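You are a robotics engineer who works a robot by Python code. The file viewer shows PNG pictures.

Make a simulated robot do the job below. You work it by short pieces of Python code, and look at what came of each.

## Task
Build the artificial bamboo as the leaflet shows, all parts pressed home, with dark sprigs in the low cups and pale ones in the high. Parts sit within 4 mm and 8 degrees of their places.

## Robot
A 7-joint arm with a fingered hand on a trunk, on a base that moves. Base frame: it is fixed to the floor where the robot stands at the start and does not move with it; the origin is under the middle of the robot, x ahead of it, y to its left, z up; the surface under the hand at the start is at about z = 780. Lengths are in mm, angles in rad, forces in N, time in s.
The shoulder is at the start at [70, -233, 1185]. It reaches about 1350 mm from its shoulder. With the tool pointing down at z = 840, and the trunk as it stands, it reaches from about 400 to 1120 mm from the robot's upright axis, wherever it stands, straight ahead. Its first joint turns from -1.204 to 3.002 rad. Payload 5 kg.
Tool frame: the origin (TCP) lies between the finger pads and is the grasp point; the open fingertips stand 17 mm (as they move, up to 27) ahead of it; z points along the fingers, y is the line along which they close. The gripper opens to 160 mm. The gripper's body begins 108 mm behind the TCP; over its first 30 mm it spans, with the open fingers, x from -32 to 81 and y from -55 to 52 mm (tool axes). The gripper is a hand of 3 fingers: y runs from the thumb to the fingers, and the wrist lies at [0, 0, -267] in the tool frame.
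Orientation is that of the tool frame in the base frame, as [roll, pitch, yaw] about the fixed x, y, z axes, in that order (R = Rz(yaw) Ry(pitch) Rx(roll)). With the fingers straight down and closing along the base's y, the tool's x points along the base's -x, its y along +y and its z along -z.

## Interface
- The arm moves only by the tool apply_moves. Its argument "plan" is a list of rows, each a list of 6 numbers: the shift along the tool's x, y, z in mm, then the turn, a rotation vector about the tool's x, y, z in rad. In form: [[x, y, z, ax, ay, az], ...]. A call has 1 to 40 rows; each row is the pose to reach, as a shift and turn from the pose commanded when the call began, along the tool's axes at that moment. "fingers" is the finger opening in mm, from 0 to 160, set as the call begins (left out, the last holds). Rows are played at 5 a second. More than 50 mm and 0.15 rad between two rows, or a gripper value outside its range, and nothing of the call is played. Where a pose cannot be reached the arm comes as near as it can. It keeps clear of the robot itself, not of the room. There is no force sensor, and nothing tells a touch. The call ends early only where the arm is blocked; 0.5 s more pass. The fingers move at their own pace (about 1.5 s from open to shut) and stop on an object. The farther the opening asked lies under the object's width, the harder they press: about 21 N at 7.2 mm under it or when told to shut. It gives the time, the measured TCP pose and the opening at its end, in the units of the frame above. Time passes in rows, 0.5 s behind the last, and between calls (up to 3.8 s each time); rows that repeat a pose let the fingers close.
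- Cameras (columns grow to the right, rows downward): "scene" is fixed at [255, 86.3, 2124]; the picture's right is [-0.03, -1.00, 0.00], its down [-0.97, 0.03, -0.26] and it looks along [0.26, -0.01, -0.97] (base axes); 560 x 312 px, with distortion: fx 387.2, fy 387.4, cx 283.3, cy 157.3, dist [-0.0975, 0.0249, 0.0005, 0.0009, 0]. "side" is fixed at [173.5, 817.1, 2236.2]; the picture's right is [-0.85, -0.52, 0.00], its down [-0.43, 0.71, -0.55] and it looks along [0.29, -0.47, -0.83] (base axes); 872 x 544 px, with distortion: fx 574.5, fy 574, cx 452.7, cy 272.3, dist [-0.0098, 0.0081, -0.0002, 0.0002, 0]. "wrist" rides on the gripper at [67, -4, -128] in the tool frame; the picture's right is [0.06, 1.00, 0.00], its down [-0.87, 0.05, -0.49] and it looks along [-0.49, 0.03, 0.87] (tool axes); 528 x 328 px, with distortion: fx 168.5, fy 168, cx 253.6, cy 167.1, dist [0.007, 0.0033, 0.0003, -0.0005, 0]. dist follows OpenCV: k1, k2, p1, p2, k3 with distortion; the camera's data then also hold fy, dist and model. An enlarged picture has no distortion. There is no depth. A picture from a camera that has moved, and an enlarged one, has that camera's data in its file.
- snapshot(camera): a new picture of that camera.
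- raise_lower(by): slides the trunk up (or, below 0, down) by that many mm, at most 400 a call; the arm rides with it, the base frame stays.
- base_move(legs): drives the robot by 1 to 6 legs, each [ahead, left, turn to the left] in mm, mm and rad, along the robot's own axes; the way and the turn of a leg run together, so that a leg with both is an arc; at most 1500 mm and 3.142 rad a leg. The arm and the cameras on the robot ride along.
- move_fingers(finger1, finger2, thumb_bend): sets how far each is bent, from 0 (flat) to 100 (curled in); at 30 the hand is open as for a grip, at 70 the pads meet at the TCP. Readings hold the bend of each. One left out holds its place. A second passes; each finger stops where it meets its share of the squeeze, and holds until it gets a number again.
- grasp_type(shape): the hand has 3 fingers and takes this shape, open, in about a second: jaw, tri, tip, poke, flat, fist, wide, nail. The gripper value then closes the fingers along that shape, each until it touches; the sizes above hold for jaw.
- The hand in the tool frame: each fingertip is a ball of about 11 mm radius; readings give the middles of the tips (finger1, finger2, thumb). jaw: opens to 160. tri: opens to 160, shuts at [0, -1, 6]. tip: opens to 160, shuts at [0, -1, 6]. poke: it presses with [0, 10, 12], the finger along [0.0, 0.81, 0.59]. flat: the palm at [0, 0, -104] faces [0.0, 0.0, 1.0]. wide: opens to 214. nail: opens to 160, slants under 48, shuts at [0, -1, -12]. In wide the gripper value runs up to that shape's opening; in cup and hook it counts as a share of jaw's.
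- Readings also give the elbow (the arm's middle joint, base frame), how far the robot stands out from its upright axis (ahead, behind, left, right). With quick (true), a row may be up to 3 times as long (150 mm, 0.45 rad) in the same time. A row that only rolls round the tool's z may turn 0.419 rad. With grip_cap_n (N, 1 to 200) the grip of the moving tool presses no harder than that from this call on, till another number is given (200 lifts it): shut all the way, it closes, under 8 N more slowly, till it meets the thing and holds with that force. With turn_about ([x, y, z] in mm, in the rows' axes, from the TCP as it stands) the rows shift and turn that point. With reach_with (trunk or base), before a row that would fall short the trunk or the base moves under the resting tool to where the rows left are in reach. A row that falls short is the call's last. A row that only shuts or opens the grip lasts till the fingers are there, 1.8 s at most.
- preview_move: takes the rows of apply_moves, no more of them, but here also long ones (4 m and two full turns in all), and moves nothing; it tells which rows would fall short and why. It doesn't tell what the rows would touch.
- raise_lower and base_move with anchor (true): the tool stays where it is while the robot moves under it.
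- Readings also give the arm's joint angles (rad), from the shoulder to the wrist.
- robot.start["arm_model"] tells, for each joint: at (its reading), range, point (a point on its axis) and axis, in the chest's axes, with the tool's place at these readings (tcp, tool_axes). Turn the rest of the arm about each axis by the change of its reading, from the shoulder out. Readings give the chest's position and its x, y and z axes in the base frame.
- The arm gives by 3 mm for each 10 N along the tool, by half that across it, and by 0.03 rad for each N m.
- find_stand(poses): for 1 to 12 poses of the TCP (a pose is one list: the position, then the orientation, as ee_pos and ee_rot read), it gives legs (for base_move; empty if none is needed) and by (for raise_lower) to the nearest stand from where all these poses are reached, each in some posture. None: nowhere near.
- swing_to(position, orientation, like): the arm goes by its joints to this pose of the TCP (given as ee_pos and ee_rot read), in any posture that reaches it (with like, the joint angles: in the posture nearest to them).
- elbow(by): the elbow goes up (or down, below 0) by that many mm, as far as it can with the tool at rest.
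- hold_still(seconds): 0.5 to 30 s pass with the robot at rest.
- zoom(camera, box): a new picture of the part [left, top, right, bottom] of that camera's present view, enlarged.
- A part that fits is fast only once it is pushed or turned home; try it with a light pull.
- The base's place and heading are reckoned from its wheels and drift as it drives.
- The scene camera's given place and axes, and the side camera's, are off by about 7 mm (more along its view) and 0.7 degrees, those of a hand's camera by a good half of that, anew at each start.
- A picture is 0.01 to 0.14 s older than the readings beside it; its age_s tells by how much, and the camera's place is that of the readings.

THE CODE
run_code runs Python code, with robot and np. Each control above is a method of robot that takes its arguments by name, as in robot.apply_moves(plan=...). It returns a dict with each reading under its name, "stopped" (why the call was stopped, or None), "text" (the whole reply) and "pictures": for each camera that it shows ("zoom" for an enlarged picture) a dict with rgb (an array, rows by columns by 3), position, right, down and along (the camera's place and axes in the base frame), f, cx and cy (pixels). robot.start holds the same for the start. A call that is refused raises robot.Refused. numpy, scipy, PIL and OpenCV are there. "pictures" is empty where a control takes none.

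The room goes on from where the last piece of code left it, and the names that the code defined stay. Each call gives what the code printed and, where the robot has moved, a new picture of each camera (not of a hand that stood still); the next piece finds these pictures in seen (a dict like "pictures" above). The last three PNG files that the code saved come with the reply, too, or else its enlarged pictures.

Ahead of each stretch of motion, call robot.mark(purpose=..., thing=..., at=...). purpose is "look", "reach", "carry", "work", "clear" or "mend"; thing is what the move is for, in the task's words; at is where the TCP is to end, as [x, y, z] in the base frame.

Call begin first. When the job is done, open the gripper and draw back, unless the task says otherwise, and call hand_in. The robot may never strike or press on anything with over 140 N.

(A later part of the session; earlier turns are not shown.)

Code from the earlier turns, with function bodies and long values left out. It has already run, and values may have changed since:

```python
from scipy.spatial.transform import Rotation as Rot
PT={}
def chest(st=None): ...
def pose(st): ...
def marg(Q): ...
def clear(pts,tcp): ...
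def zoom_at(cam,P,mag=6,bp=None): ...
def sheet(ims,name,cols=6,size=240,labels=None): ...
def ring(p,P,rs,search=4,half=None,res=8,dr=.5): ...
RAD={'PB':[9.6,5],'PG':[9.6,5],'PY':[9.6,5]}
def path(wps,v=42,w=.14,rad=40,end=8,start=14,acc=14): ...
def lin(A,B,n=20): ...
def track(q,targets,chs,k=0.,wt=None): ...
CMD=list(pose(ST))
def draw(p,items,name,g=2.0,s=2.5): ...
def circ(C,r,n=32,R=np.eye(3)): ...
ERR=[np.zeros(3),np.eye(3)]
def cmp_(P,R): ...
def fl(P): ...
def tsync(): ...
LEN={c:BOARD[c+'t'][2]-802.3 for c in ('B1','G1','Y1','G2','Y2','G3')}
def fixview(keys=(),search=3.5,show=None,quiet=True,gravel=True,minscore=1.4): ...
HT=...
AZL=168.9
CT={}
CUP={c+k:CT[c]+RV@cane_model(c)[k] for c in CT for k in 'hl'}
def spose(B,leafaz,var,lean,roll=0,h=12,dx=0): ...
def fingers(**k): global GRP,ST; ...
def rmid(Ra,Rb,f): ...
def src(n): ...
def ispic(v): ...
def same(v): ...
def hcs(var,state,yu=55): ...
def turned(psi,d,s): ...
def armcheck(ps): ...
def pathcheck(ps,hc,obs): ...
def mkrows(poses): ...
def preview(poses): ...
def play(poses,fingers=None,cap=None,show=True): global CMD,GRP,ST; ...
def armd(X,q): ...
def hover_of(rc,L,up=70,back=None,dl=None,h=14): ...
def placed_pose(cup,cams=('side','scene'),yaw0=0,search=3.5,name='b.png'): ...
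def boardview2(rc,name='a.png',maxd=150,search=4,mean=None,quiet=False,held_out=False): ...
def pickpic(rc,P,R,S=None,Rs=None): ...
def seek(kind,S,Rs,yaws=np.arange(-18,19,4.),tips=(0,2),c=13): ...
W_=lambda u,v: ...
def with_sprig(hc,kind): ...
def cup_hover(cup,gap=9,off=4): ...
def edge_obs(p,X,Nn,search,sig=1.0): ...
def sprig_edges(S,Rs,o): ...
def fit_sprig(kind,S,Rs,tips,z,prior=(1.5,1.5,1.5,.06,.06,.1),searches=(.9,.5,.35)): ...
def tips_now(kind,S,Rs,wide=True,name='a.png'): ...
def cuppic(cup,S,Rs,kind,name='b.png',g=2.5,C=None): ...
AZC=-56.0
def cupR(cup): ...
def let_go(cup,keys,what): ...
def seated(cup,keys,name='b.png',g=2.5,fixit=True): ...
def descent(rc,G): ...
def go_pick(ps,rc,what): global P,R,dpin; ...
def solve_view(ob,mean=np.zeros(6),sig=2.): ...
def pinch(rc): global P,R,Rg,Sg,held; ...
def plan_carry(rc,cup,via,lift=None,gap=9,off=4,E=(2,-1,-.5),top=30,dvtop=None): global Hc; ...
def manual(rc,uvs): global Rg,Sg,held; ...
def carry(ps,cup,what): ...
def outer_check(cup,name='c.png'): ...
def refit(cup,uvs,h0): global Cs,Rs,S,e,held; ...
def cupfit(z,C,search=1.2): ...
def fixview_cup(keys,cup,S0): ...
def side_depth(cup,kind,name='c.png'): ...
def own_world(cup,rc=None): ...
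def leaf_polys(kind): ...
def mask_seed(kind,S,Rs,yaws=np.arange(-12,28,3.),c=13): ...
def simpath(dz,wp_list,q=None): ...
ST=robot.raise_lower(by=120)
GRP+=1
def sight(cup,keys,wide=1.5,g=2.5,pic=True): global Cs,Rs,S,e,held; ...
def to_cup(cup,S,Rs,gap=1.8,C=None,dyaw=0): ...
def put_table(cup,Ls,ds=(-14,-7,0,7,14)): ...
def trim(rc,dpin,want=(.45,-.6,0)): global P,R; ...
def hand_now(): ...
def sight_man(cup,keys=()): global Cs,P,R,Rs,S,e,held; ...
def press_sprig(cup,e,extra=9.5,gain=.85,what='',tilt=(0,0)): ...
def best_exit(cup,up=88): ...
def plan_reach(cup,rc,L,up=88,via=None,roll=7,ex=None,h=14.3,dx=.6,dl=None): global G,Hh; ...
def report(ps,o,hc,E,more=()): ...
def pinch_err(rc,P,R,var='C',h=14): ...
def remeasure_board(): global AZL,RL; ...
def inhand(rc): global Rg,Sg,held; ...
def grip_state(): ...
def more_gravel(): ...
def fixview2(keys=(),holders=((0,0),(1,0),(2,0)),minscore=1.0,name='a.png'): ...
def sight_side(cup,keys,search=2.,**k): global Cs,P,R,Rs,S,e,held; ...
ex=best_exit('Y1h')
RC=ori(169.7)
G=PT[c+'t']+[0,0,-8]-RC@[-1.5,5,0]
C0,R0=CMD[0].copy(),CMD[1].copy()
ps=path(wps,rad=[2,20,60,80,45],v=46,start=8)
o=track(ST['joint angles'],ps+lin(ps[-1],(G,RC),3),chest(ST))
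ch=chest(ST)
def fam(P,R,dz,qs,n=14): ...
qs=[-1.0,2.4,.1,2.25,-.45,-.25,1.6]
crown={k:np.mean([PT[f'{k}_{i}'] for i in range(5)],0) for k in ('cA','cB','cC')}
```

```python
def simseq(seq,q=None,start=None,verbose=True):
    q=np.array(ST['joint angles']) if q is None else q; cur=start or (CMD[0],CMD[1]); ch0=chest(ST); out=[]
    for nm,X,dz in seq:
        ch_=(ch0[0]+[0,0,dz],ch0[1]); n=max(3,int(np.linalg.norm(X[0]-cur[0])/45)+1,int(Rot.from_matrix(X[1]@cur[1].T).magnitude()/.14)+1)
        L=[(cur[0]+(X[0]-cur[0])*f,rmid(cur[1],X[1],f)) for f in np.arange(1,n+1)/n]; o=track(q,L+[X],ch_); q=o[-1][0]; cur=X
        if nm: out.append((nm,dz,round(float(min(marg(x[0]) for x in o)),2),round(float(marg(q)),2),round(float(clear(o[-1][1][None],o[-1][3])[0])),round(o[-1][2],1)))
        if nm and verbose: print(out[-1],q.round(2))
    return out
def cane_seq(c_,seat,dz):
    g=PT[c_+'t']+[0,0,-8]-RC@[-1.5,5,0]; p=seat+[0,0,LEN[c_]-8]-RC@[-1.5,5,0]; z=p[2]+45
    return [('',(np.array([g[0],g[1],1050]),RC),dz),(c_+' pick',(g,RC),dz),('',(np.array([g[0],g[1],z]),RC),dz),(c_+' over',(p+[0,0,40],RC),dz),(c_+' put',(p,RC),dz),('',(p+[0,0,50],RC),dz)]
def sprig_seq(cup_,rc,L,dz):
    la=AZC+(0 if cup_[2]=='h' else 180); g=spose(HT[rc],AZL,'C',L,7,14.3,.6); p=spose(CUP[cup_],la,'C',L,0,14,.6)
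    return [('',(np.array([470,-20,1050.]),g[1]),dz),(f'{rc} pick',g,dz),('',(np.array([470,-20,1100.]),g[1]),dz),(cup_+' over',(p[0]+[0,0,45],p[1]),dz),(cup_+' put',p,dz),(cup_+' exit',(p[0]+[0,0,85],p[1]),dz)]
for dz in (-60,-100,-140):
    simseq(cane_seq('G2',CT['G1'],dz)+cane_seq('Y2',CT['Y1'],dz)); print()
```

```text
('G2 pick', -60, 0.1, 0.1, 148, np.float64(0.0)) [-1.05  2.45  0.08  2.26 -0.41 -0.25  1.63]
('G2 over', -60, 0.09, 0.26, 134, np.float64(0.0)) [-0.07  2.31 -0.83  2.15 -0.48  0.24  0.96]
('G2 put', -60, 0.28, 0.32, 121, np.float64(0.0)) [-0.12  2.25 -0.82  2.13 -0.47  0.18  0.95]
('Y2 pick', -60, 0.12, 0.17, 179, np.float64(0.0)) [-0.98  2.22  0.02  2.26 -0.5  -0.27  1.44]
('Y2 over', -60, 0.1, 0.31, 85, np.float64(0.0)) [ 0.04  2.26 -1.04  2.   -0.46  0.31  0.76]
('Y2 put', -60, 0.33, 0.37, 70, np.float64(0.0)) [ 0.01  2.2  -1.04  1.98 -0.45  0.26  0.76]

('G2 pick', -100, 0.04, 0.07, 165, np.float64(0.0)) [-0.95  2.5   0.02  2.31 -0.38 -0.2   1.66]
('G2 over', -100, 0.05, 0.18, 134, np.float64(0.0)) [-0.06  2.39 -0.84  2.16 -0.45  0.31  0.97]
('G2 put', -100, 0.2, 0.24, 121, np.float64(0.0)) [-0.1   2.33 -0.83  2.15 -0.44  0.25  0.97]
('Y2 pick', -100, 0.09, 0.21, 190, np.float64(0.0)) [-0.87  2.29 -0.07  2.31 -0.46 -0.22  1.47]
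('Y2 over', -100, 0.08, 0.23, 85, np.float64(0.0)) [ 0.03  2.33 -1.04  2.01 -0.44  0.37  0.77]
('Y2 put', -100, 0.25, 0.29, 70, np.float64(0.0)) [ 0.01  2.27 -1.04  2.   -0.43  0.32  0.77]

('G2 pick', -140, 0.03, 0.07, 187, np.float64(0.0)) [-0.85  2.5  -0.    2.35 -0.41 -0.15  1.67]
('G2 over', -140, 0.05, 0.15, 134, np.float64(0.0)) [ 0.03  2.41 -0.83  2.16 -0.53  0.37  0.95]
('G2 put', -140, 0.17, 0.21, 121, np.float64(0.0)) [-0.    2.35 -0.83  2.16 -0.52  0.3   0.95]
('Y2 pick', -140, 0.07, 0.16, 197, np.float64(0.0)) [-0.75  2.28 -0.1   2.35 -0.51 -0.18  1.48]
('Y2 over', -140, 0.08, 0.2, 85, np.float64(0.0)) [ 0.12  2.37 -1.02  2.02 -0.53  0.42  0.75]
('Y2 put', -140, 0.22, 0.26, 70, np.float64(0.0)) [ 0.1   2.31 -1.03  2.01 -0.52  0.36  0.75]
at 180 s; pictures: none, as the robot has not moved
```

```python
for dz in (-60,0,40):
    simseq(sprig_seq('G2h',(2,0),29,dz)+sprig_seq('Y2h',(0,2),7,dz)+sprig_seq('G2l',(1,1),32,dz)+sprig_seq('Y2l',(0,3),32,dz)+sprig_seq('G3h',(1,0),12,dz)+sprig_seq('G3l',(0,1),32,dz)); print()
```

```text
('(2, 0) pick', -60, 0.35, 0.86, 20, np.float64(0.0)) [ 0.42  1.7  -1.54  1.37  0.04  0.2   1.02]
('G2h over', -60, 0.15, 0.15, 26, np.float64(0.0)) [-0.56  2.41 -0.88  1.79  0.18  0.97 -0.59]
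('G2h put', -60, 0.17, 0.2, 20, np.float64(0.0)) [-0.63  2.37 -0.83  1.76  0.17  0.93 -0.6 ]
('G2h exit', -60, 0.11, 0.11, 32, np.float64(0.0)) [-0.51  2.46 -0.91  1.8   0.18  1.02 -0.58]
('(0, 2) pick', -60, 0.36, 0.78, 106, np.float64(0.0)) [ 0.15  1.79 -1.59  1.33  0.01  0.47  1.06]
('Y2h over', -60, 0.11, 0.11, 53, np.float64(0.0)) [-0.52  2.45 -1.03  1.88  0.11  0.57 -0.72]
('Y2h put', -60, 0.13, 0.17, 33, np.float64(0.0)) [-0.58  2.4  -0.99  1.86  0.1   0.52 -0.72]
('Y2h exit', -60, 0.06, 0.06, 62, np.float64(0.0)) [-0.48  2.51 -1.07  1.89  0.11  0.62 -0.73]
('(1, 1) pick', -60, 0.35, 0.6, 125, np.float64(0.0)) [ 0.63  1.77 -1.96  1.42  0.32  0.19  1.02]
('G2l over', -60, 0.05, 0.05, 160, np.float64(0.0)) [ 0.05  2.1  -0.75  2.46 -0.9  -0.66  2.62]
('G2l put', -60, 0.07, 0.09, 132, np.float64(0.0)) [ 0.    2.01 -0.76  2.42 -0.9  -0.74  2.61]
('G2l exit', -60, 0.03, 0.03, 192, np.float64(0.0)) [ 0.1   2.18 -0.74  2.48 -0.9  -0.58  2.63]
('(0, 3) pick', -60, 0.0, 0.0, 213, np.float64(0.1)) [ 0.98  1.78 -2.56  1.19  0.6   0.34  1.12]
('Y2l over', -60, 0.18, 0.18, 151, np.float64(0.0)) [ 0.29  2.18 -1.19  2.33 -0.54 -0.6   2.21]
('Y2l put', -60, 0.19, 0.22, 148, np.float64(0.0)) [ 0.28  2.1  -1.23  2.3  -0.5  -0.66  2.18]
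('Y2l exit', -60, 0.16, 0.16, 161, np.float64(0.0)) [ 0.31  2.25 -1.16  2.36 -0.57 -0.53  2.23]
('(1, 0) pick', -60, 0.37, 0.79, 30, np.float64(0.0)) [ 0.31  1.77 -1.41  1.47 -0.25  0.28  1.01]
('G3h over', -60, 0.0, 0.0, 116, np.float64(0.0)) [-0.33  2.56 -0.89  1.98 -0.11  0.72 -0.68]
('G3h put', -60, 0.02, 0.06, 109, np.float64(0.0)) [-0.38  2.5  -0.86  1.98 -0.1   0.66 -0.68]
('G3h exit', -60, 0.0, 0.0, 117, np.float64(0.0)) [-0.22  2.56 -0.86  1.98 -0.25  0.78 -0.73]
('(0, 1) pick', -60, 0.26, 0.26, 212, np.float64(0.0)) [ 1.04  1.93 -2.3   1.57  0.23  0.17  0.82]
('G3l over', -60, 0.01, 0.01, 212, np.float64(0.0)) [ 0.23  2.19 -0.74  2.5  -1.   -0.5   2.63]
('G3l put', -60, 0.02, 0.03, 181, np.float64(0.0)) [ 0.18  2.11 -0.77  2.48 -0.99 -0.6   2.63]
('G3l exit', -60, 0.0, 0.0, 250, np.float64(1.4)) [ 0.21  2.32 -0.71  2.51 -0.91 -0.4   2.61]

('(2, 0) pick', 0, 0.47, 0.96, 20, np.float64(0.0)) [ 0.32  1.61 -1.5   1.27  0.1   0.19  1.04]
('G2h over', 0, 0.2, 0.2, 26, np.float64(0.0)) [-0.67  2.36 -0.83  1.75  0.22  0.91 -0.57]
('G2h put', 0, 0.22, 0.25, 20, np.float64(0.0)) [-0.75  2.31 -0.77  1.72  0.21  0.87 -0.58]
('G2h exit', 0, 0.16, 0.16, 32, np.float64(0.0)) [-0.61  2.41 -0.87  1.78  0.23  0.95 -0.57]
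('(0, 2) pick', 0, 0.45, 0.88, 106, np.float64(0.0)) [ 0.02  1.69 -1.51  1.25  0.07  0.46  1.09]
('Y2h over', 0, 0.17, 0.17, 53, np.float64(0.0)) [-0.63  2.4  -0.98  1.85  0.15  0.5  -0.7 ]
('Y2h put', 0, 0.19, 0.23, 33, np.float64(0.0)) [-0.7   2.34 -0.92  1.82  0.14  0.45 -0.7 ]
('Y2h exit', 0, 0.12, 0.12, 62, np.float64(0.0)) [-0.58  2.45 -1.03  1.87  0.16  0.54 -0.7 ]
('(1, 1) pick', 0, 0.47, 0.65, 125, np.float64(0.0)) [ 0.45  1.65 -1.92  1.31  0.44  0.16  1.11]
('G2l over', 0, 0.11, 0.11, 130, np.float64(0.0)) [ 0.11  1.93 -0.83  2.41 -0.97 -0.77  2.59]
('G2l put', 0, 0.12, 0.16, 115, np.float64(0.0)) [ 0.08  1.85 -0.86  2.36 -0.93 -0.84  2.55]
('G2l exit', 0, 0.07, 0.07, 153, np.float64(0.0)) [ 0.14  2.   -0.8   2.44 -0.99 -0.7   2.61]
('(0, 3) pick', 0, 0.0, 0.0, 178, np.float64(0.0)) [ 0.52  1.5  -2.56  1.    0.98  0.09  1.47]
('Y2l over', 0, 0.23, 0.23, 151, np.float64(0.0)) [ 0.42  2.05 -1.32  2.28 -0.56 -0.69  2.15]
('Y2l put', 0, 0.24, 0.27, 148, np.float64(0.0)) [ 0.41  1.98 -1.37  2.24 -0.49 -0.74  2.11]
('Y2l exit', 0, 0.2, 0.2, 161, np.float64(0.0)) [ 0.44  2.12 -1.27  2.32 -0.61 -0.63  2.18]
('(1, 0) pick', 0, 0.46, 0.89, 30, np.float64(0.0)) [ 0.39  1.68 -1.52  1.39 -0.23  0.26  0.99]
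('G3h over', 0, 0.15, 0.15, 116, np.float64(0.0)) [-0.31  2.42 -0.81  1.97 -0.27  0.63 -0.74]
('G3h put', 0, 0.17, 0.21, 109, np.float64(0.0)) [-0.37  2.36 -0.78  1.96 -0.26  0.57 -0.73]
('G3h exit', 0, 0.09, 0.09, 117, np.float64(0.0)) [-0.27  2.47 -0.83  1.98 -0.27  0.68 -0.74]
('(0, 1) pick', 0, 0.11, 0.11, 192, np.float64(0.0)) [ 0.98  1.76 -2.45  1.46  0.46  0.12  0.96]
('G3l over', 0, 0.04, 0.04, 172, np.float64(0.0)) [ 0.34  2.   -0.85  2.47 -1.13 -0.63  2.62]
('G3l put', 0, 0.05, 0.08, 150, np.float64(0.0)) [ 0.31  1.93 -0.9   2.43 -1.09 -0.72  2.6 ]
('G3l exit', 0, 0.02, 0.02, 195, np.float64(0.0)) [ 0.38  2.07 -0.8   2.49 -1.15 -0.54  2.63]

('(2, 0) pick', 40, 0.55, 1.03, 20, np.float64(0.0)) [ 0.24  1.54 -1.44  1.2   0.13  0.2   1.04]
('G2h over', 40, 0.23, 0.23, 26, np.float64(0.0)) [-0.76  2.33 -0.78  1.73  0.25  0.87 -0.56]
('G2h put', 40, 0.25, 0.28, 20, np.float64(0.0)) [-0.84  2.29 -0.72  1.69  0.25  0.83 -0.56]
('G2h exit', 40, 0.19, 0.19, 32, np.float64(0.0)) [-0.69  2.37 -0.84  1.75  0.26  0.91 -0.55]
('(0, 2) pick', 40, 0.51, 0.95, 106, np.float64(0.0)) [-0.08  1.62 -1.42  1.18  0.08  0.46  1.1 ]
('Y2h over', 40, 0.2, 0.2, 53, np.float64(0.0)) [-0.73  2.36 -0.94  1.82  0.2   0.45 -0.67]
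('Y2h put', 40, 0.22, 0.26, 33, np.float64(0.0)) [-0.79  2.31 -0.87  1.79  0.18  0.41 -0.67]
('Y2h exit', 40, 0.15, 0.15, 62, np.float64(0.0)) [-0.67  2.41 -0.99  1.85  0.21  0.49 -0.67]
('(1, 1) pick', 40, 0.56, 0.75, 125, np.float64(0.0)) [ 0.29  1.57 -1.82  1.23  0.5   0.14  1.15]
('G2l over', 40, 0.15, 0.15, 119, np.float64(0.0)) [ 0.13  1.85 -0.88  2.36 -0.95 -0.83  2.55]
('G2l put', 40, 0.17, 0.21, 109, np.float64(0.0)) [ 0.1   1.78 -0.92  2.31 -0.9  -0.89  2.5 ]
('G2l exit', 40, 0.11, 0.11, 136, np.float64(0.0)) [ 0.16  1.92 -0.85  2.4  -0.99 -0.77  2.59]
('(0, 3) pick', 40, 0.23, 0.23, 187, np.float64(0.0)) [ 0.25  1.42 -2.34  0.89  1.    0.05  1.53]
('Y2l over', 40, 0.27, 0.27, 151, np.float64(0.0)) [ 0.4   1.98 -1.36  2.24 -0.5  -0.73  2.12]
('Y2l put', 40, 0.28, 0.32, 148, np.float64(0.0)) [ 0.38  1.91 -1.4   2.19 -0.43 -0.77  2.08]
('Y2l exit', 40, 0.23, 0.23, 161, np.float64(0.0)) [ 0.42  2.05 -1.32  2.28 -0.56 -0.69  2.15]
('(1, 0) pick', 40, 0.52, 0.95, 30, np.float64(0.0)) [ 0.33  1.61 -1.5   1.32 -0.19  0.26  1.  ]
('G3h over', 40, 0.19, 0.19, 116, np.float64(0.0)) [-0.37  2.37 -0.79  1.96 -0.24  0.58 -0.73]
('G3h put', 40, 0.21, 0.25, 109, np.float64(0.0)) [-0.44  2.31 -0.75  1.94 -0.24  0.52 -0.73]
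('G3h exit', 40, 0.14, 0.14, 117, np.float64(0.0)) [-0.32  2.43 -0.81  1.97 -0.25  0.63 -0.73]
('(0, 1) pick', 40, 0.11, 0.11, 148, np.float64(0.0)) [ 0.79  1.62 -2.46  1.38  0.63  0.05  1.1 ]
('G3l over', 40, 0.08, 0.08, 157, np.float64(0.0)) [ 0.43  1.91 -0.97  2.44 -1.16 -0.71  2.6 ]
('G3l put', 40, 0.09, 0.12, 140, np.float64(0.0)) [ 0.4   1.85 -1.03  2.39 -1.09 -0.79  2.57]
('G3l exit', 40, 0.04, 0.04, 175, np.float64(0.0)) [ 0.46  1.96 -0.91  2.47 -1.2  -0.63  2.62]
at 180 s; pictures: none, as the robot has not moved
```

```python
Hh=(G+[0,0,112]-[1.5,-1,0],RC)
wps=[(C0+ex[0],R0),(C0+[0,0,88]+ex[1],R0),(np.array([520,130,1068.]),rmid(R0,RC,.15)),(np.array([522,340,1075.]),rmid(R0,RC,.65)),(Hh[0]+[-4,-40,45],RC),Hh]
ps=path(wps,rad=[2,20,60,80,40],v=46,start=8)
report(ps,own_world('Y1h'),hand_now(),ERR[0])
assert preview(ps).startswith('every row')
robot.mark(purpose='reach',thing='medium green cane',at=fl(G)); play(ps)
```

```text
18 rows [('Y1l', (2.8, 'f2t', 0)), ('Y1', (3.9, 'f1t', 0)), ('Y1h', (5.6, 'th', 1)), ('shelf', (8.1, 'palm', 2)), ('B1l', (34.8, 'tht', 12)), ('G1h', (37.8, 'tht', 3))]
('arm clearance', 16, 0, 'q end', array([-0.92,  2.44,  0.06,  2.32, -0.46, -0.19,  1.66]), 'marg', 0.12)
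every row is in reach
t 184.3 rows 18 tcp [553.3 540.7 993.5] err [-0.6   2.26  0.51] rot err(mrad) [ 1. -3.  3.] gap 45.4 q [-0.93  2.34  0.15  2.34 -0.59 -0.22  1.64] elb [ 578.  304. 1709.]
at 184 s; pictures: scene, wrist, side
```

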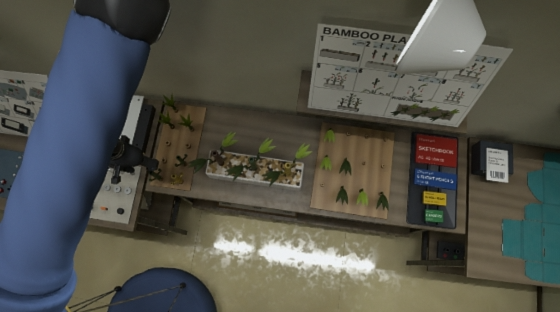

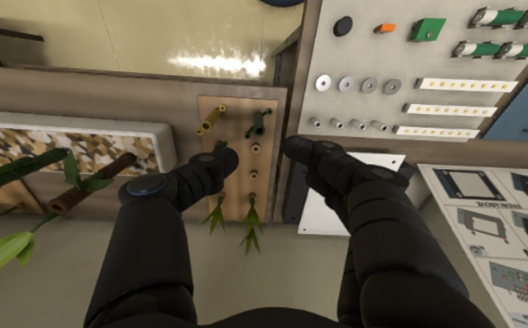

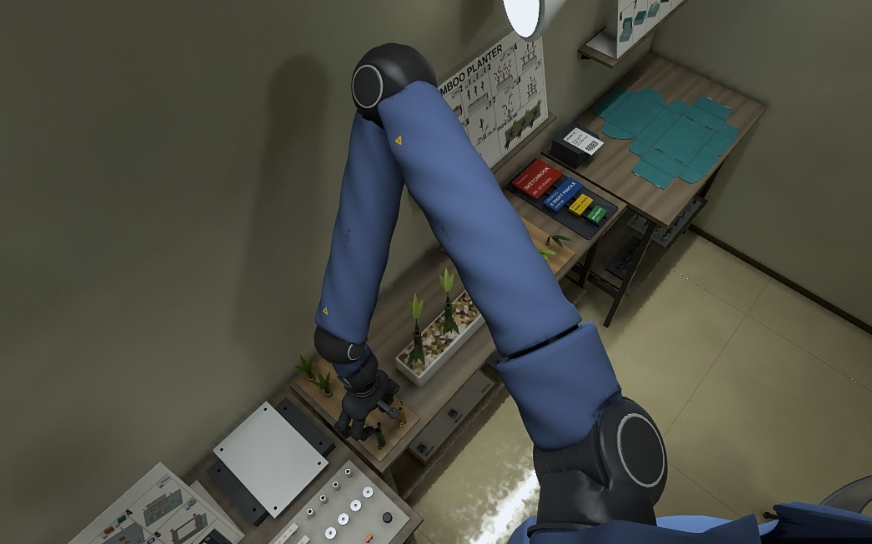

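```python
for k in ('Y1h','Y1l'): placed_pose(k,('side','scene'),3 if k=='Y1h' else 0,3.5,None)
q=zoom_at('scene',np.array([570,190,940.]),4); draw(q,[],'a.png',1.4,2.2)
ST=robot.grasp_type(shape='jaw'); GRP+=1; print(ST['fingertips'])
z0=pose(ST)[0]; ST=robot.raise_lower(by=-60); GRP+=1; print(ST['text'][:300]); print(pose(ST)[0]-z0); CMD[0]=CMD[0]+[0,0,-60]
P,R=fixview(['G2t','Y2t','G3t','G2h','G2l','Y2h','Y2l'],show='b.png',quiet=False); tsync()
```

```text
resid [('pt', 0.0)] seat [562.04  64.43 933.47] tilt [0. 0.] yaw -53.0 peg sd [0.3 0.3 2. ]
Y1h seat-cup [ 0.   0.  -0.5]
resid [('tip0', 0.01), ('pt', 0.01)] seat [534.97 104.82 909.64] tilt [-0.07  0.23] yaw 124.2 peg sd [0.29 0.22 1.87]
Y1l seat-cup [-0.   0.  -0.6]
[[14.8, 88.6, 8.3], [-15.6, 90.6, 7.1], [-0.4, -90.7, 5.8]]
t: 186.5
ee_pos: [553.2, 540.3, 934.3]
ee_rot: [3.139, 0.003, 2.967]
finger_gap: 159.6
shape: jaw
bend: [30.0, 30.0, 30.0]
fingertips: [[16.0, 90.5, 7.2], [-15.6, 90.6, 7.1], [0.8, -91.4, 4.7]]
joint angles: [-0.929, 2.337, 0.15, 2.339, -0.593, -0.216, 1.642]
elbow: [574.4, 306.0, 1651.1]
trunk trav
[ -0.1  -0.2 -59.2]
G2t [0.45 0.95 0.  ] (array([7.6, 4.5]), np.float64(1.62))
Y2t [0.25 0.65 0.  ] (array([7.7, 4.6]), np.float64(1.35))
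G3t [0.8  0.45 0.  ] (array([6.4, 5.2]), np.float64(1.54))
G2h [0.45 0.9  0.  ] (array([4.4, 3.1]), np.float64(1.6))
G2l [0.2 1.1 0. ] (array([4.4, 3. ]), np.float64(2.04))
Y2h [0.5 0.2 0. ] (array([4.6, 2.7]), np.float64(1.57))
Y2l [0.15 0.75 0.  ] (array([4.9, 2.8]), np.float64(2.28))
view dev [-0.41  0.35  0.46] [ 0.5 -1.7 -2.1] cost 8.1 gravel 5 rings 6 true [553.33 540.58 932.58] true-cmd [-0.57  2.14 -0.41] [-2.  0.  4.]
at 186 s; pictures: scene, wrist, side, a.png, b.png
```

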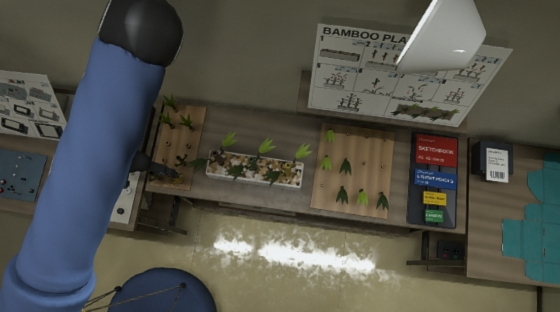

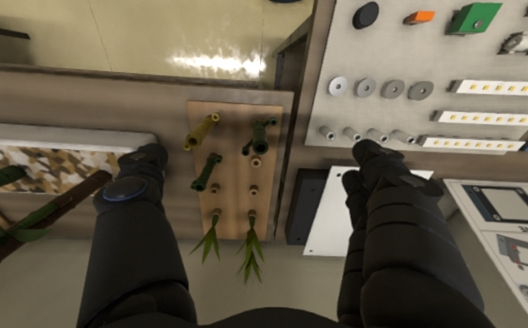

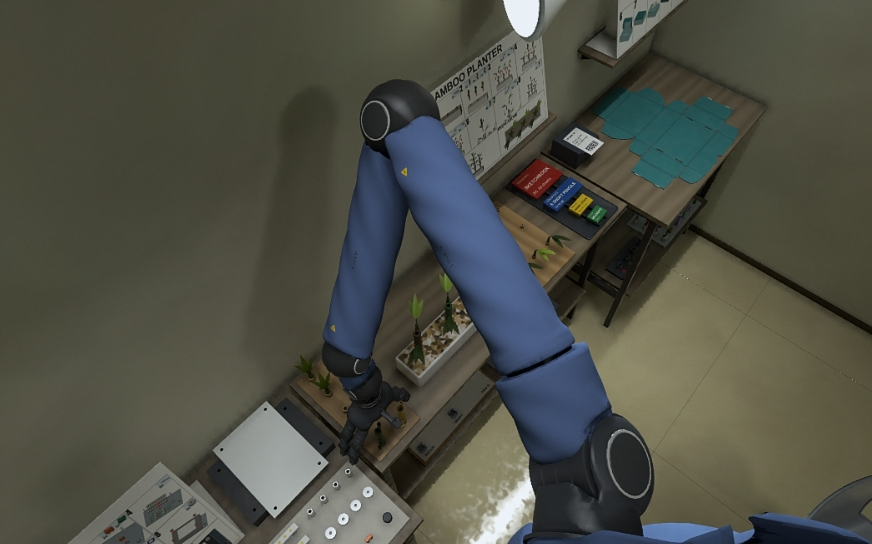

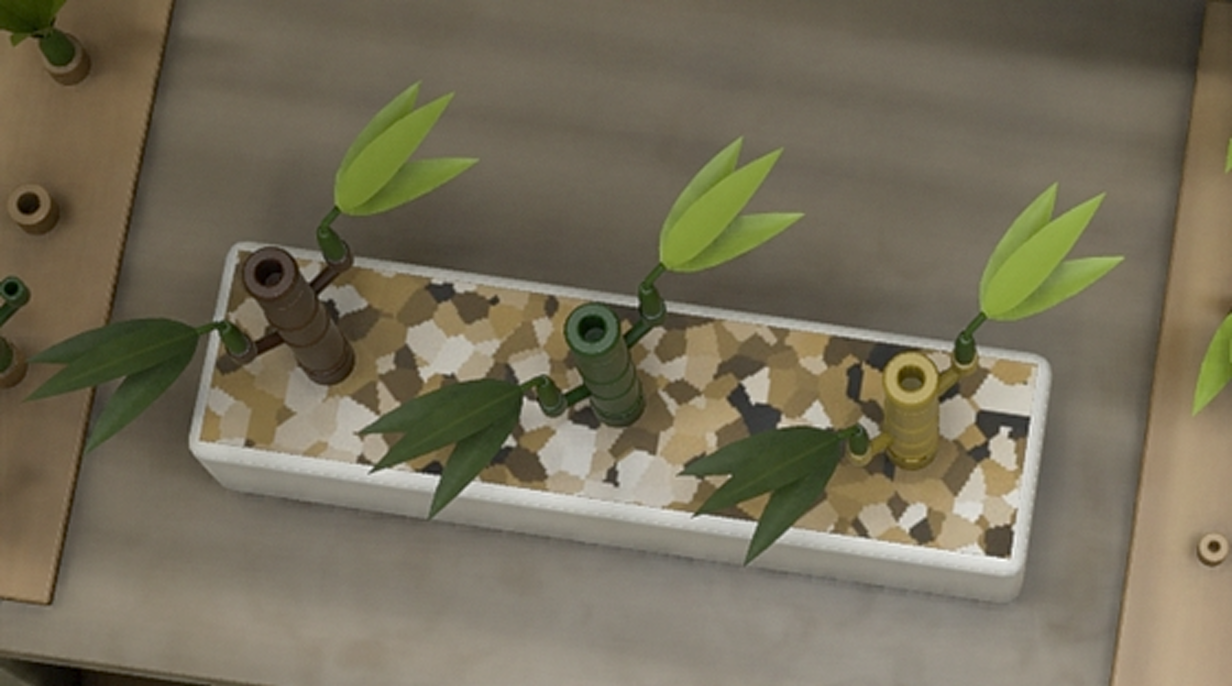

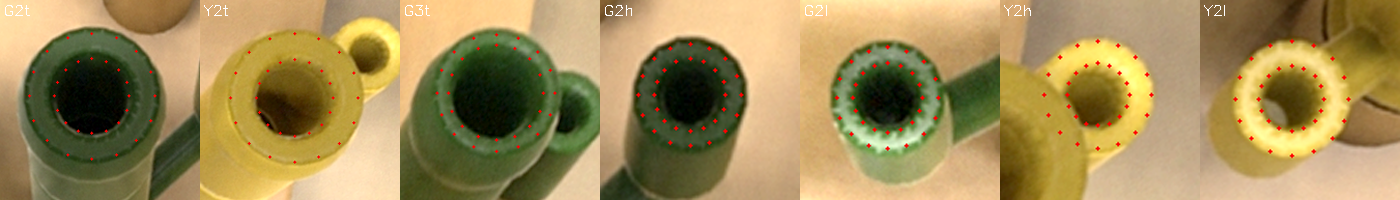

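```python
c='G2'
G=PT[c+'t']+[0,0,-8]-RC@[-1.7,5.5,0]
t=cmp_(G,RC); ps=path([t],v=12,start=5,end=5); print(len(ps),preview(ps)); print(armcheck(ps))
assert preview(ps).startswith('every row')
play(ps,fingers=44)
P,R=fixview(['G2t','Y2t','G3t','G2l','Y2h','Y2l','G3h','G3l'],show='b.png',quiet=False); print('top in tool',R.T@(PT[c+'t']-P),ST['fingertips'])
```

```text
6 every row is in reach
fingertips at the last pose, as now bent (base frame): [[557.0, 627.0, 874.0], [586.0, 621.0, 874.0], [538.0, 445.0, 876.0]]
('arm clearance', 157, 5, 'q end', array([-1.06,  2.33,  0.17,  2.26, -0.54, -0.25,  1.59]), 'marg', 0.09)
t 188.2 rows 6 tcp [554.1 533.5 891.8] err [-1.59 -1.34 10.41] rot err(mrad) [-68.   9.  -3.] gap 73.6 q [-1.06  2.39  0.19  2.28 -0.61 -0.24  1.69] elb [ 611.  343. 1616.]
G2t [-2.3  0.2  0. ] (array([7.5, 4.7]), np.float64(0.44))
Y2t [1.2  2.25 0.  ] (array([8.2, 4.8]), np.float64(0.28))
G3t [-0.2  2.4  0. ] (array([6.5, 4.6]), np.float64(1.43))
G2l [-1.1  0.5  0. ] (array([4.5, 3.2]), np.float64(1.94))
Y2h [ 0.85 -2.25  0.  ] (array([4.1, 3. ]), np.float64(0.37))
Y2l [-1.3  -0.45  0.  ] (array([4.6, 2.4]), np.float64(0.41))
G3h [-1.9  -0.25  0.  ] (array([5. , 2.4]), np.float64(0.73))
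G3l [-0.9  2.4  0. ] (array([4.7, 2.9]), np.float64(1.4))
view dev [ 2.24  0.4  -0.34] [1.  0.  2.1] cost 34.0 gravel 6 rings 2 true [553.99 533.   893.57] true-cmd [-1.7  -1.84 12.18] [-76.   7.  -4.]
top in tool [-1.98  9.95  3.87] [[14.9, 36.9, 6.5], [-14.9, 36.6, 6.1], [-0.1, -65.5, 2.5]]
at 190 s; pictures: scene, wrist, side, b.png
```

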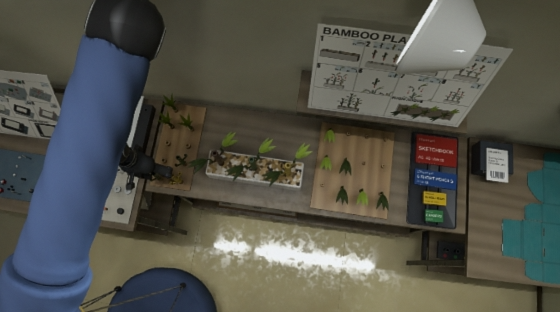

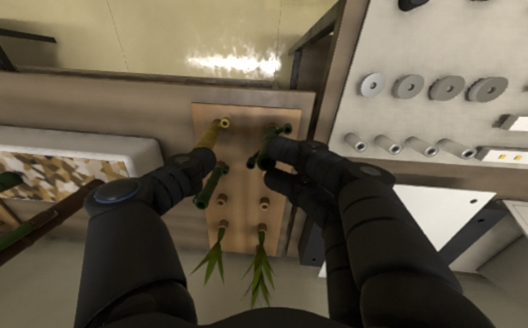

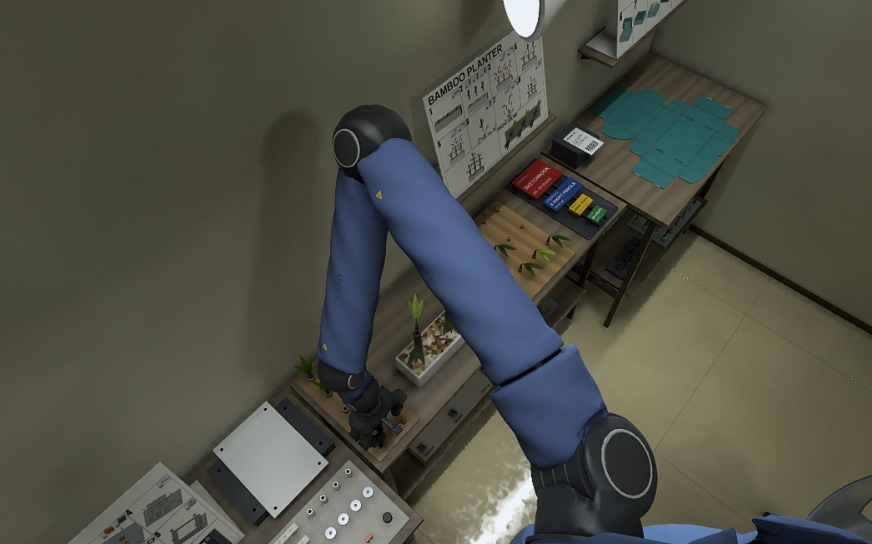

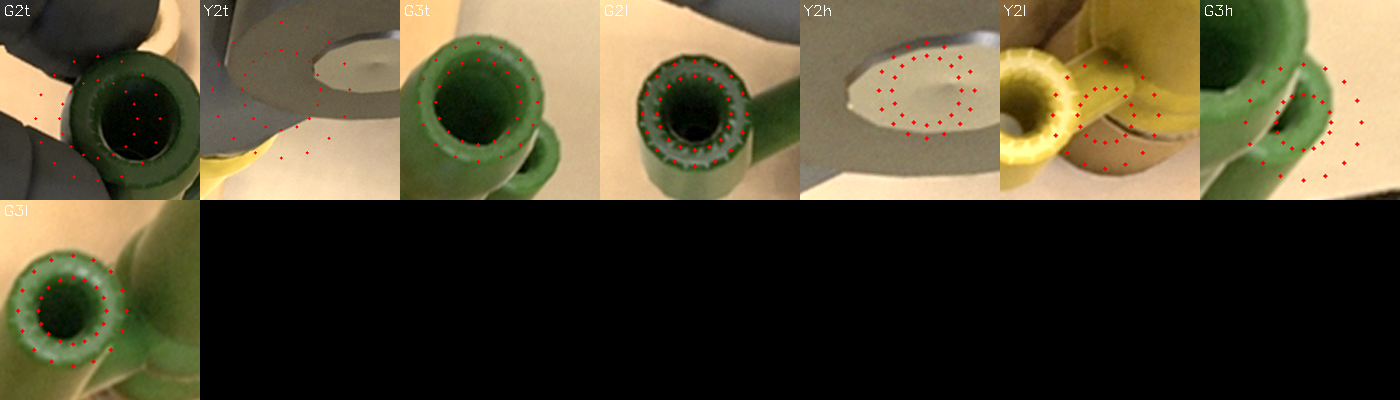

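```python
print(ST['bend'],P+R@np.array(ST['fingertips'][2]),PT['Y2t'])
q=zoom_at('side',PT['Y2t'],10); draw(q,[(circ(PT['Y2t'],8),(255,0,0)),(circ(PT['G2t'],8),(255,0,0))],'a.png',2.5,1.4)
robot.mark(purpose='mend',thing='medium green cane',at=fl(CMD[0]+[0,0,26]))
fingers(thumb_bend=float(ST['bend'][2])-1)
C0=CMD[0].copy(); play([(C0+[0,0,z],CMD[1]) for z in (6,14,22,27)])
P,R=fixview([],show=None); print(ST['fingertips'])
ims=[];lb=[]
for k in ['G2t','G2l','Y2t','Y2l','G3t','G3l','G3h']:
    for cam in ('wrist','side'):
        p=zoom_at(cam,PT[k],6 if cam=='wrist' else 8); Q,uv,v=ring(p,PT[k],RAD[k],5); ims.append(v); lb.append(k+cam[0]); print(k,cam,Q-PT[k],ring.last)
sheet(ims,'b.png',7,200,lb)
```

```text
[57.0, 57.0, 48.0] [541.81 468.64 895.96] [544.72 466.98 881.06]
bend [70.0, 70.0, 50.0] tips [[14.9, 14.3, 1.8], [-15.1, 13.6, 2.5], [-0.5, -54.8, 2.1]] gap 55.5
t 193.7 rows 4 tcp [556.2 535.3 908.2] err [ 0.51  0.46 -0.19] rot err(mrad) [-15.   4.  -0.] gap 54.3 q [-0.99  2.34  0.17  2.3  -0.59 -0.23  1.64] elb [ 590.  306. 1628.]
view dev [ 1.1   0.72 -0.24] [2.1 1.6 0.3] cost 6.1 gravel 6 rings 0 true [555.5  537.54 908.86] true-cmd [-0.18  2.7   0.46] [-3.  4.  0.]
[[14.9, 14.3, 1.8], [-15.1, 13.6, 2.5], [-0.3, -53.8, 3.0]]
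G2t wrist [ 3.15 -3.6   0.  ] (array([7.5, 4.5]), np.float64(0.87))
G2t side [4.3 2.5 0. ] (array([7.6, 4.5]), np.float64(0.39))
G2l wrist [1.35 3.95 0.  ] (array([4.6, 2.6]), np.float64(0.48))
G2l side [3.15 3.1  0.  ] (array([5.1, 2.4]), np.float64(0.63))
Y2t wrist [2.85 0.   0.  ] (array([8.5, 5.2]), np.float64(0.3))
Y2t side [-5.1  -1.95  0.  ] (array([7.7, 4.6]), np.float64(0.39))
Y2l wrist [4.5  4.85 0.  ] (array([4.3, 2.4]), np.float64(0.77))
Y2l side [-2.2  1.6  0. ] (array([4.3, 3.4]), np.float64(0.41))
G3t wrist [-2.2  5.1  0. ] (array([6.5, 4.8]), np.float64(0.61))
G3t side [1.5  5.25 0.  ] (array([6.4, 5.5]), np.float64(0.4))
G3l wrist [-3.65  3.3   0.  ] (array([4.2, 2.6]), np.float64(0.59))
G3l side [-3.15  4.4   0.  ] (array([5.1, 3.4]), np.float64(0.29))
G3h wrist [-2.55  4.7   0.  ] (array([4.3, 3.4]), np.float64(0.57))
G3h side [-4.3  -3.95  0.  ] (array([4.4, 2.7]), np.float64(0.29))
at 194 s; pictures: scene, wrist, side, a.png, b.png
```

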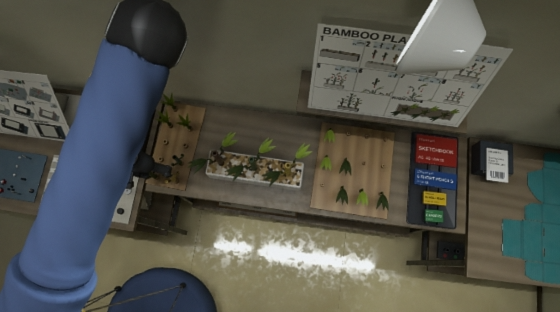

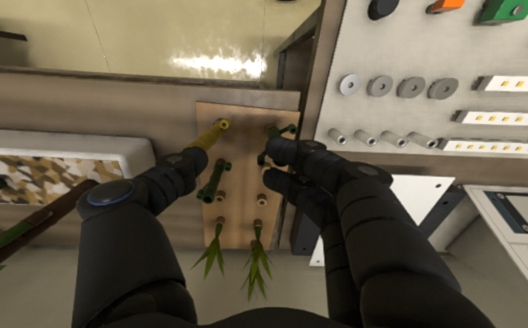

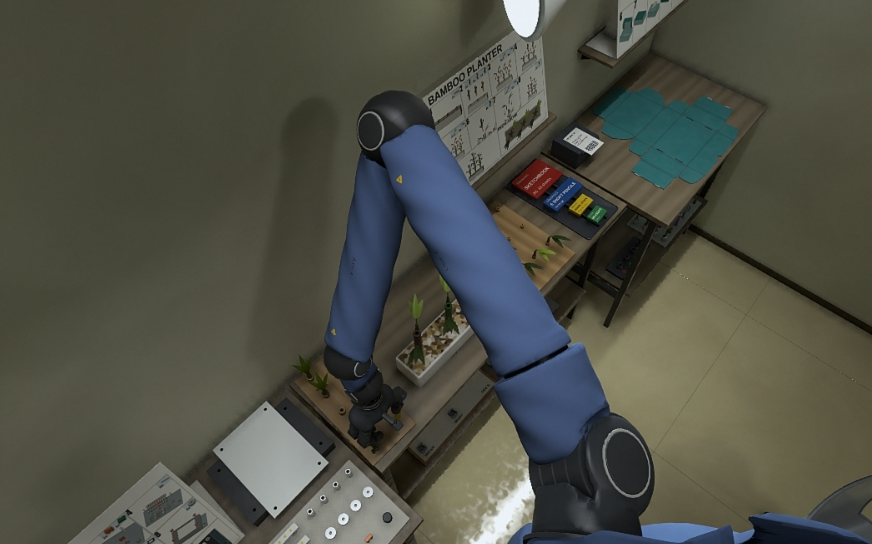

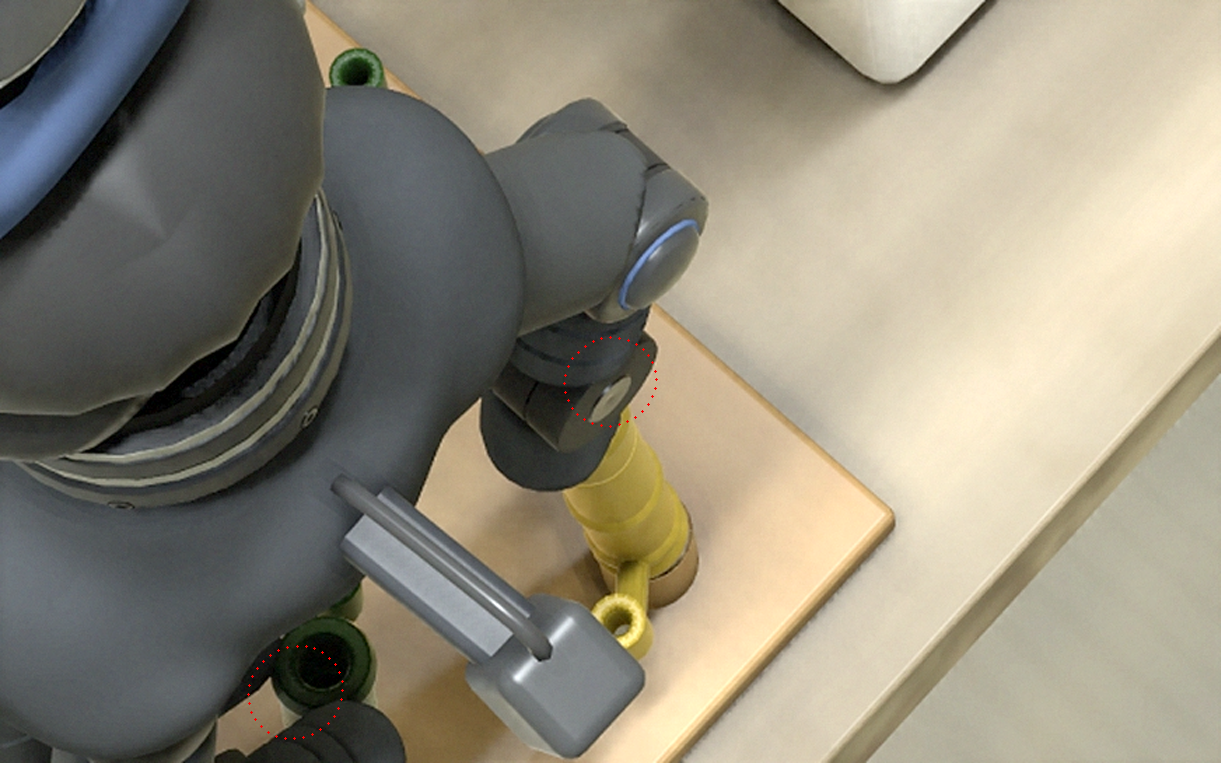

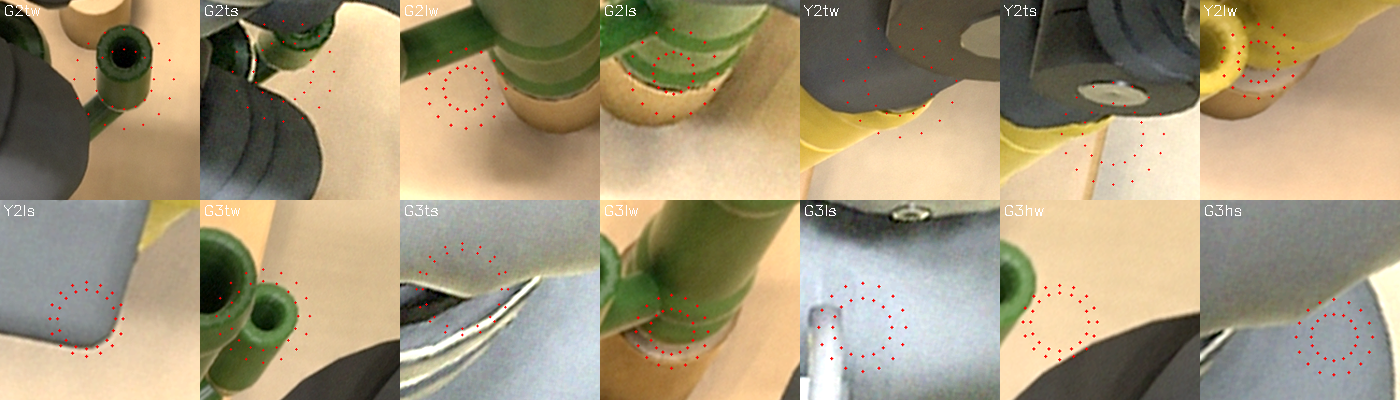

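```python
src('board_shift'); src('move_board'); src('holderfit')
keys=['G2t','G2h','G2l','Y2t','Y2h','Y2l','G3t','G3h','G3l','B1hold']
it=[(circ(PT[k],RAD[k][0]),(255,0,0)) for k in keys]+[(np.array([PT[f'{k}_{i}'] for k in ('cA','cB','cC') for i in range(5)]),(255,0,0))]
q=zoom_at('wrist',np.array([590,500,850.]),2.6); draw(q,it,'a.png',2.2,2.6)
q=zoom_at('scene',np.array([650,490,850.]),3); draw(q,it,'b.png',2,2.2)
q=zoom_at('side',np.array([660,490,850.]),4); draw(q,it,'c.png',2.2,1.5);
print([k for k in PT if not isinstance(k,str) or k[0] not in 'GYB'])
```

```text
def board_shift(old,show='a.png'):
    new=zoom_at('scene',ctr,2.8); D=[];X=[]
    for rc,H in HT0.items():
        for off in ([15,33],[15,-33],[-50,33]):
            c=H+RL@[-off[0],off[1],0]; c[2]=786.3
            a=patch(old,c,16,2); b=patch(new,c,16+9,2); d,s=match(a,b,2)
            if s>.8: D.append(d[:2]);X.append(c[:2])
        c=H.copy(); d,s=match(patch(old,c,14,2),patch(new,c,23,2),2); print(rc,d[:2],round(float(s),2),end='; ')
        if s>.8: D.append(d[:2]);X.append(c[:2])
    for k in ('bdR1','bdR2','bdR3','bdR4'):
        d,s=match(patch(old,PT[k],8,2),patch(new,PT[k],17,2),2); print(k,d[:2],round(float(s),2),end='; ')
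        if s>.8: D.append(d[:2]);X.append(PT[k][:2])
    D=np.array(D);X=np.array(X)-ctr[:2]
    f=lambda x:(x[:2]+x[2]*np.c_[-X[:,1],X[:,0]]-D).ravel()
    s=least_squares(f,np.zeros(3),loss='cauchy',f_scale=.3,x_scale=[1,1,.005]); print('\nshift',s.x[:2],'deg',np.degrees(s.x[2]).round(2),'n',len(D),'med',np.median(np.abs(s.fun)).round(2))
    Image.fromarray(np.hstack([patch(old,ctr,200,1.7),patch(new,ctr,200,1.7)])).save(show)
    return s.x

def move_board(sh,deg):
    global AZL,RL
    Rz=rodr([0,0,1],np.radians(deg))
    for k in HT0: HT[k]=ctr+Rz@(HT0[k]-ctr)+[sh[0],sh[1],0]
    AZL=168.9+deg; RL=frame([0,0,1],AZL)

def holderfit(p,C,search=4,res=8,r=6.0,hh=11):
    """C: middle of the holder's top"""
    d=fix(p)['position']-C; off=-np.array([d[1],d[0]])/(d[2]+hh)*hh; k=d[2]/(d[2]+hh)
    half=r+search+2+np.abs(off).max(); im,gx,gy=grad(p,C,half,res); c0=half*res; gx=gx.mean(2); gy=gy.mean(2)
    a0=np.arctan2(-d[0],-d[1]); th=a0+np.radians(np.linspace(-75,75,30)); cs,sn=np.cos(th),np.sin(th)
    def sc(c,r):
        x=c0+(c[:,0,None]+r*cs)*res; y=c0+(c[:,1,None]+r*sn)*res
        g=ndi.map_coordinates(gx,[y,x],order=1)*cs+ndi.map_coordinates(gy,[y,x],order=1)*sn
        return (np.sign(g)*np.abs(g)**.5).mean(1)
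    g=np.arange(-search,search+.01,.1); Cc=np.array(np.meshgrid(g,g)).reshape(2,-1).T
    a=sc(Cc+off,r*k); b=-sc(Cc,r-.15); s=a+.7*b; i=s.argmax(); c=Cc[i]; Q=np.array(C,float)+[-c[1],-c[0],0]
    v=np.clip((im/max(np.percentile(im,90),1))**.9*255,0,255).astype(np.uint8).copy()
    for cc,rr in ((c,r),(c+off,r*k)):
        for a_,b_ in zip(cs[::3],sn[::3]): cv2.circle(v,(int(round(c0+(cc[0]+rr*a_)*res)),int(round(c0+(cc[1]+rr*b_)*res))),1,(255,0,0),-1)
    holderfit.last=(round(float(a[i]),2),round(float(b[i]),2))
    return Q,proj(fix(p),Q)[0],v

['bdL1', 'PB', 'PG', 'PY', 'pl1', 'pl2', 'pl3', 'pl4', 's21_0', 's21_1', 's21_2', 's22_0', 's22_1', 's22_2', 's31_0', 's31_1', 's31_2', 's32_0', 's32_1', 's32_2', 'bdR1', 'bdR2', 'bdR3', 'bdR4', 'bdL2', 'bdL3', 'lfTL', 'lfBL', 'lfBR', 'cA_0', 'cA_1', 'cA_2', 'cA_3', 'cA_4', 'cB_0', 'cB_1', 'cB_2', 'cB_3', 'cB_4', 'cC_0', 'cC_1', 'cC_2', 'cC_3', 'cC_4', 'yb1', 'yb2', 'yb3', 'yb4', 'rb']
at 194 s; pictures: a.png, b.png, c.png
```

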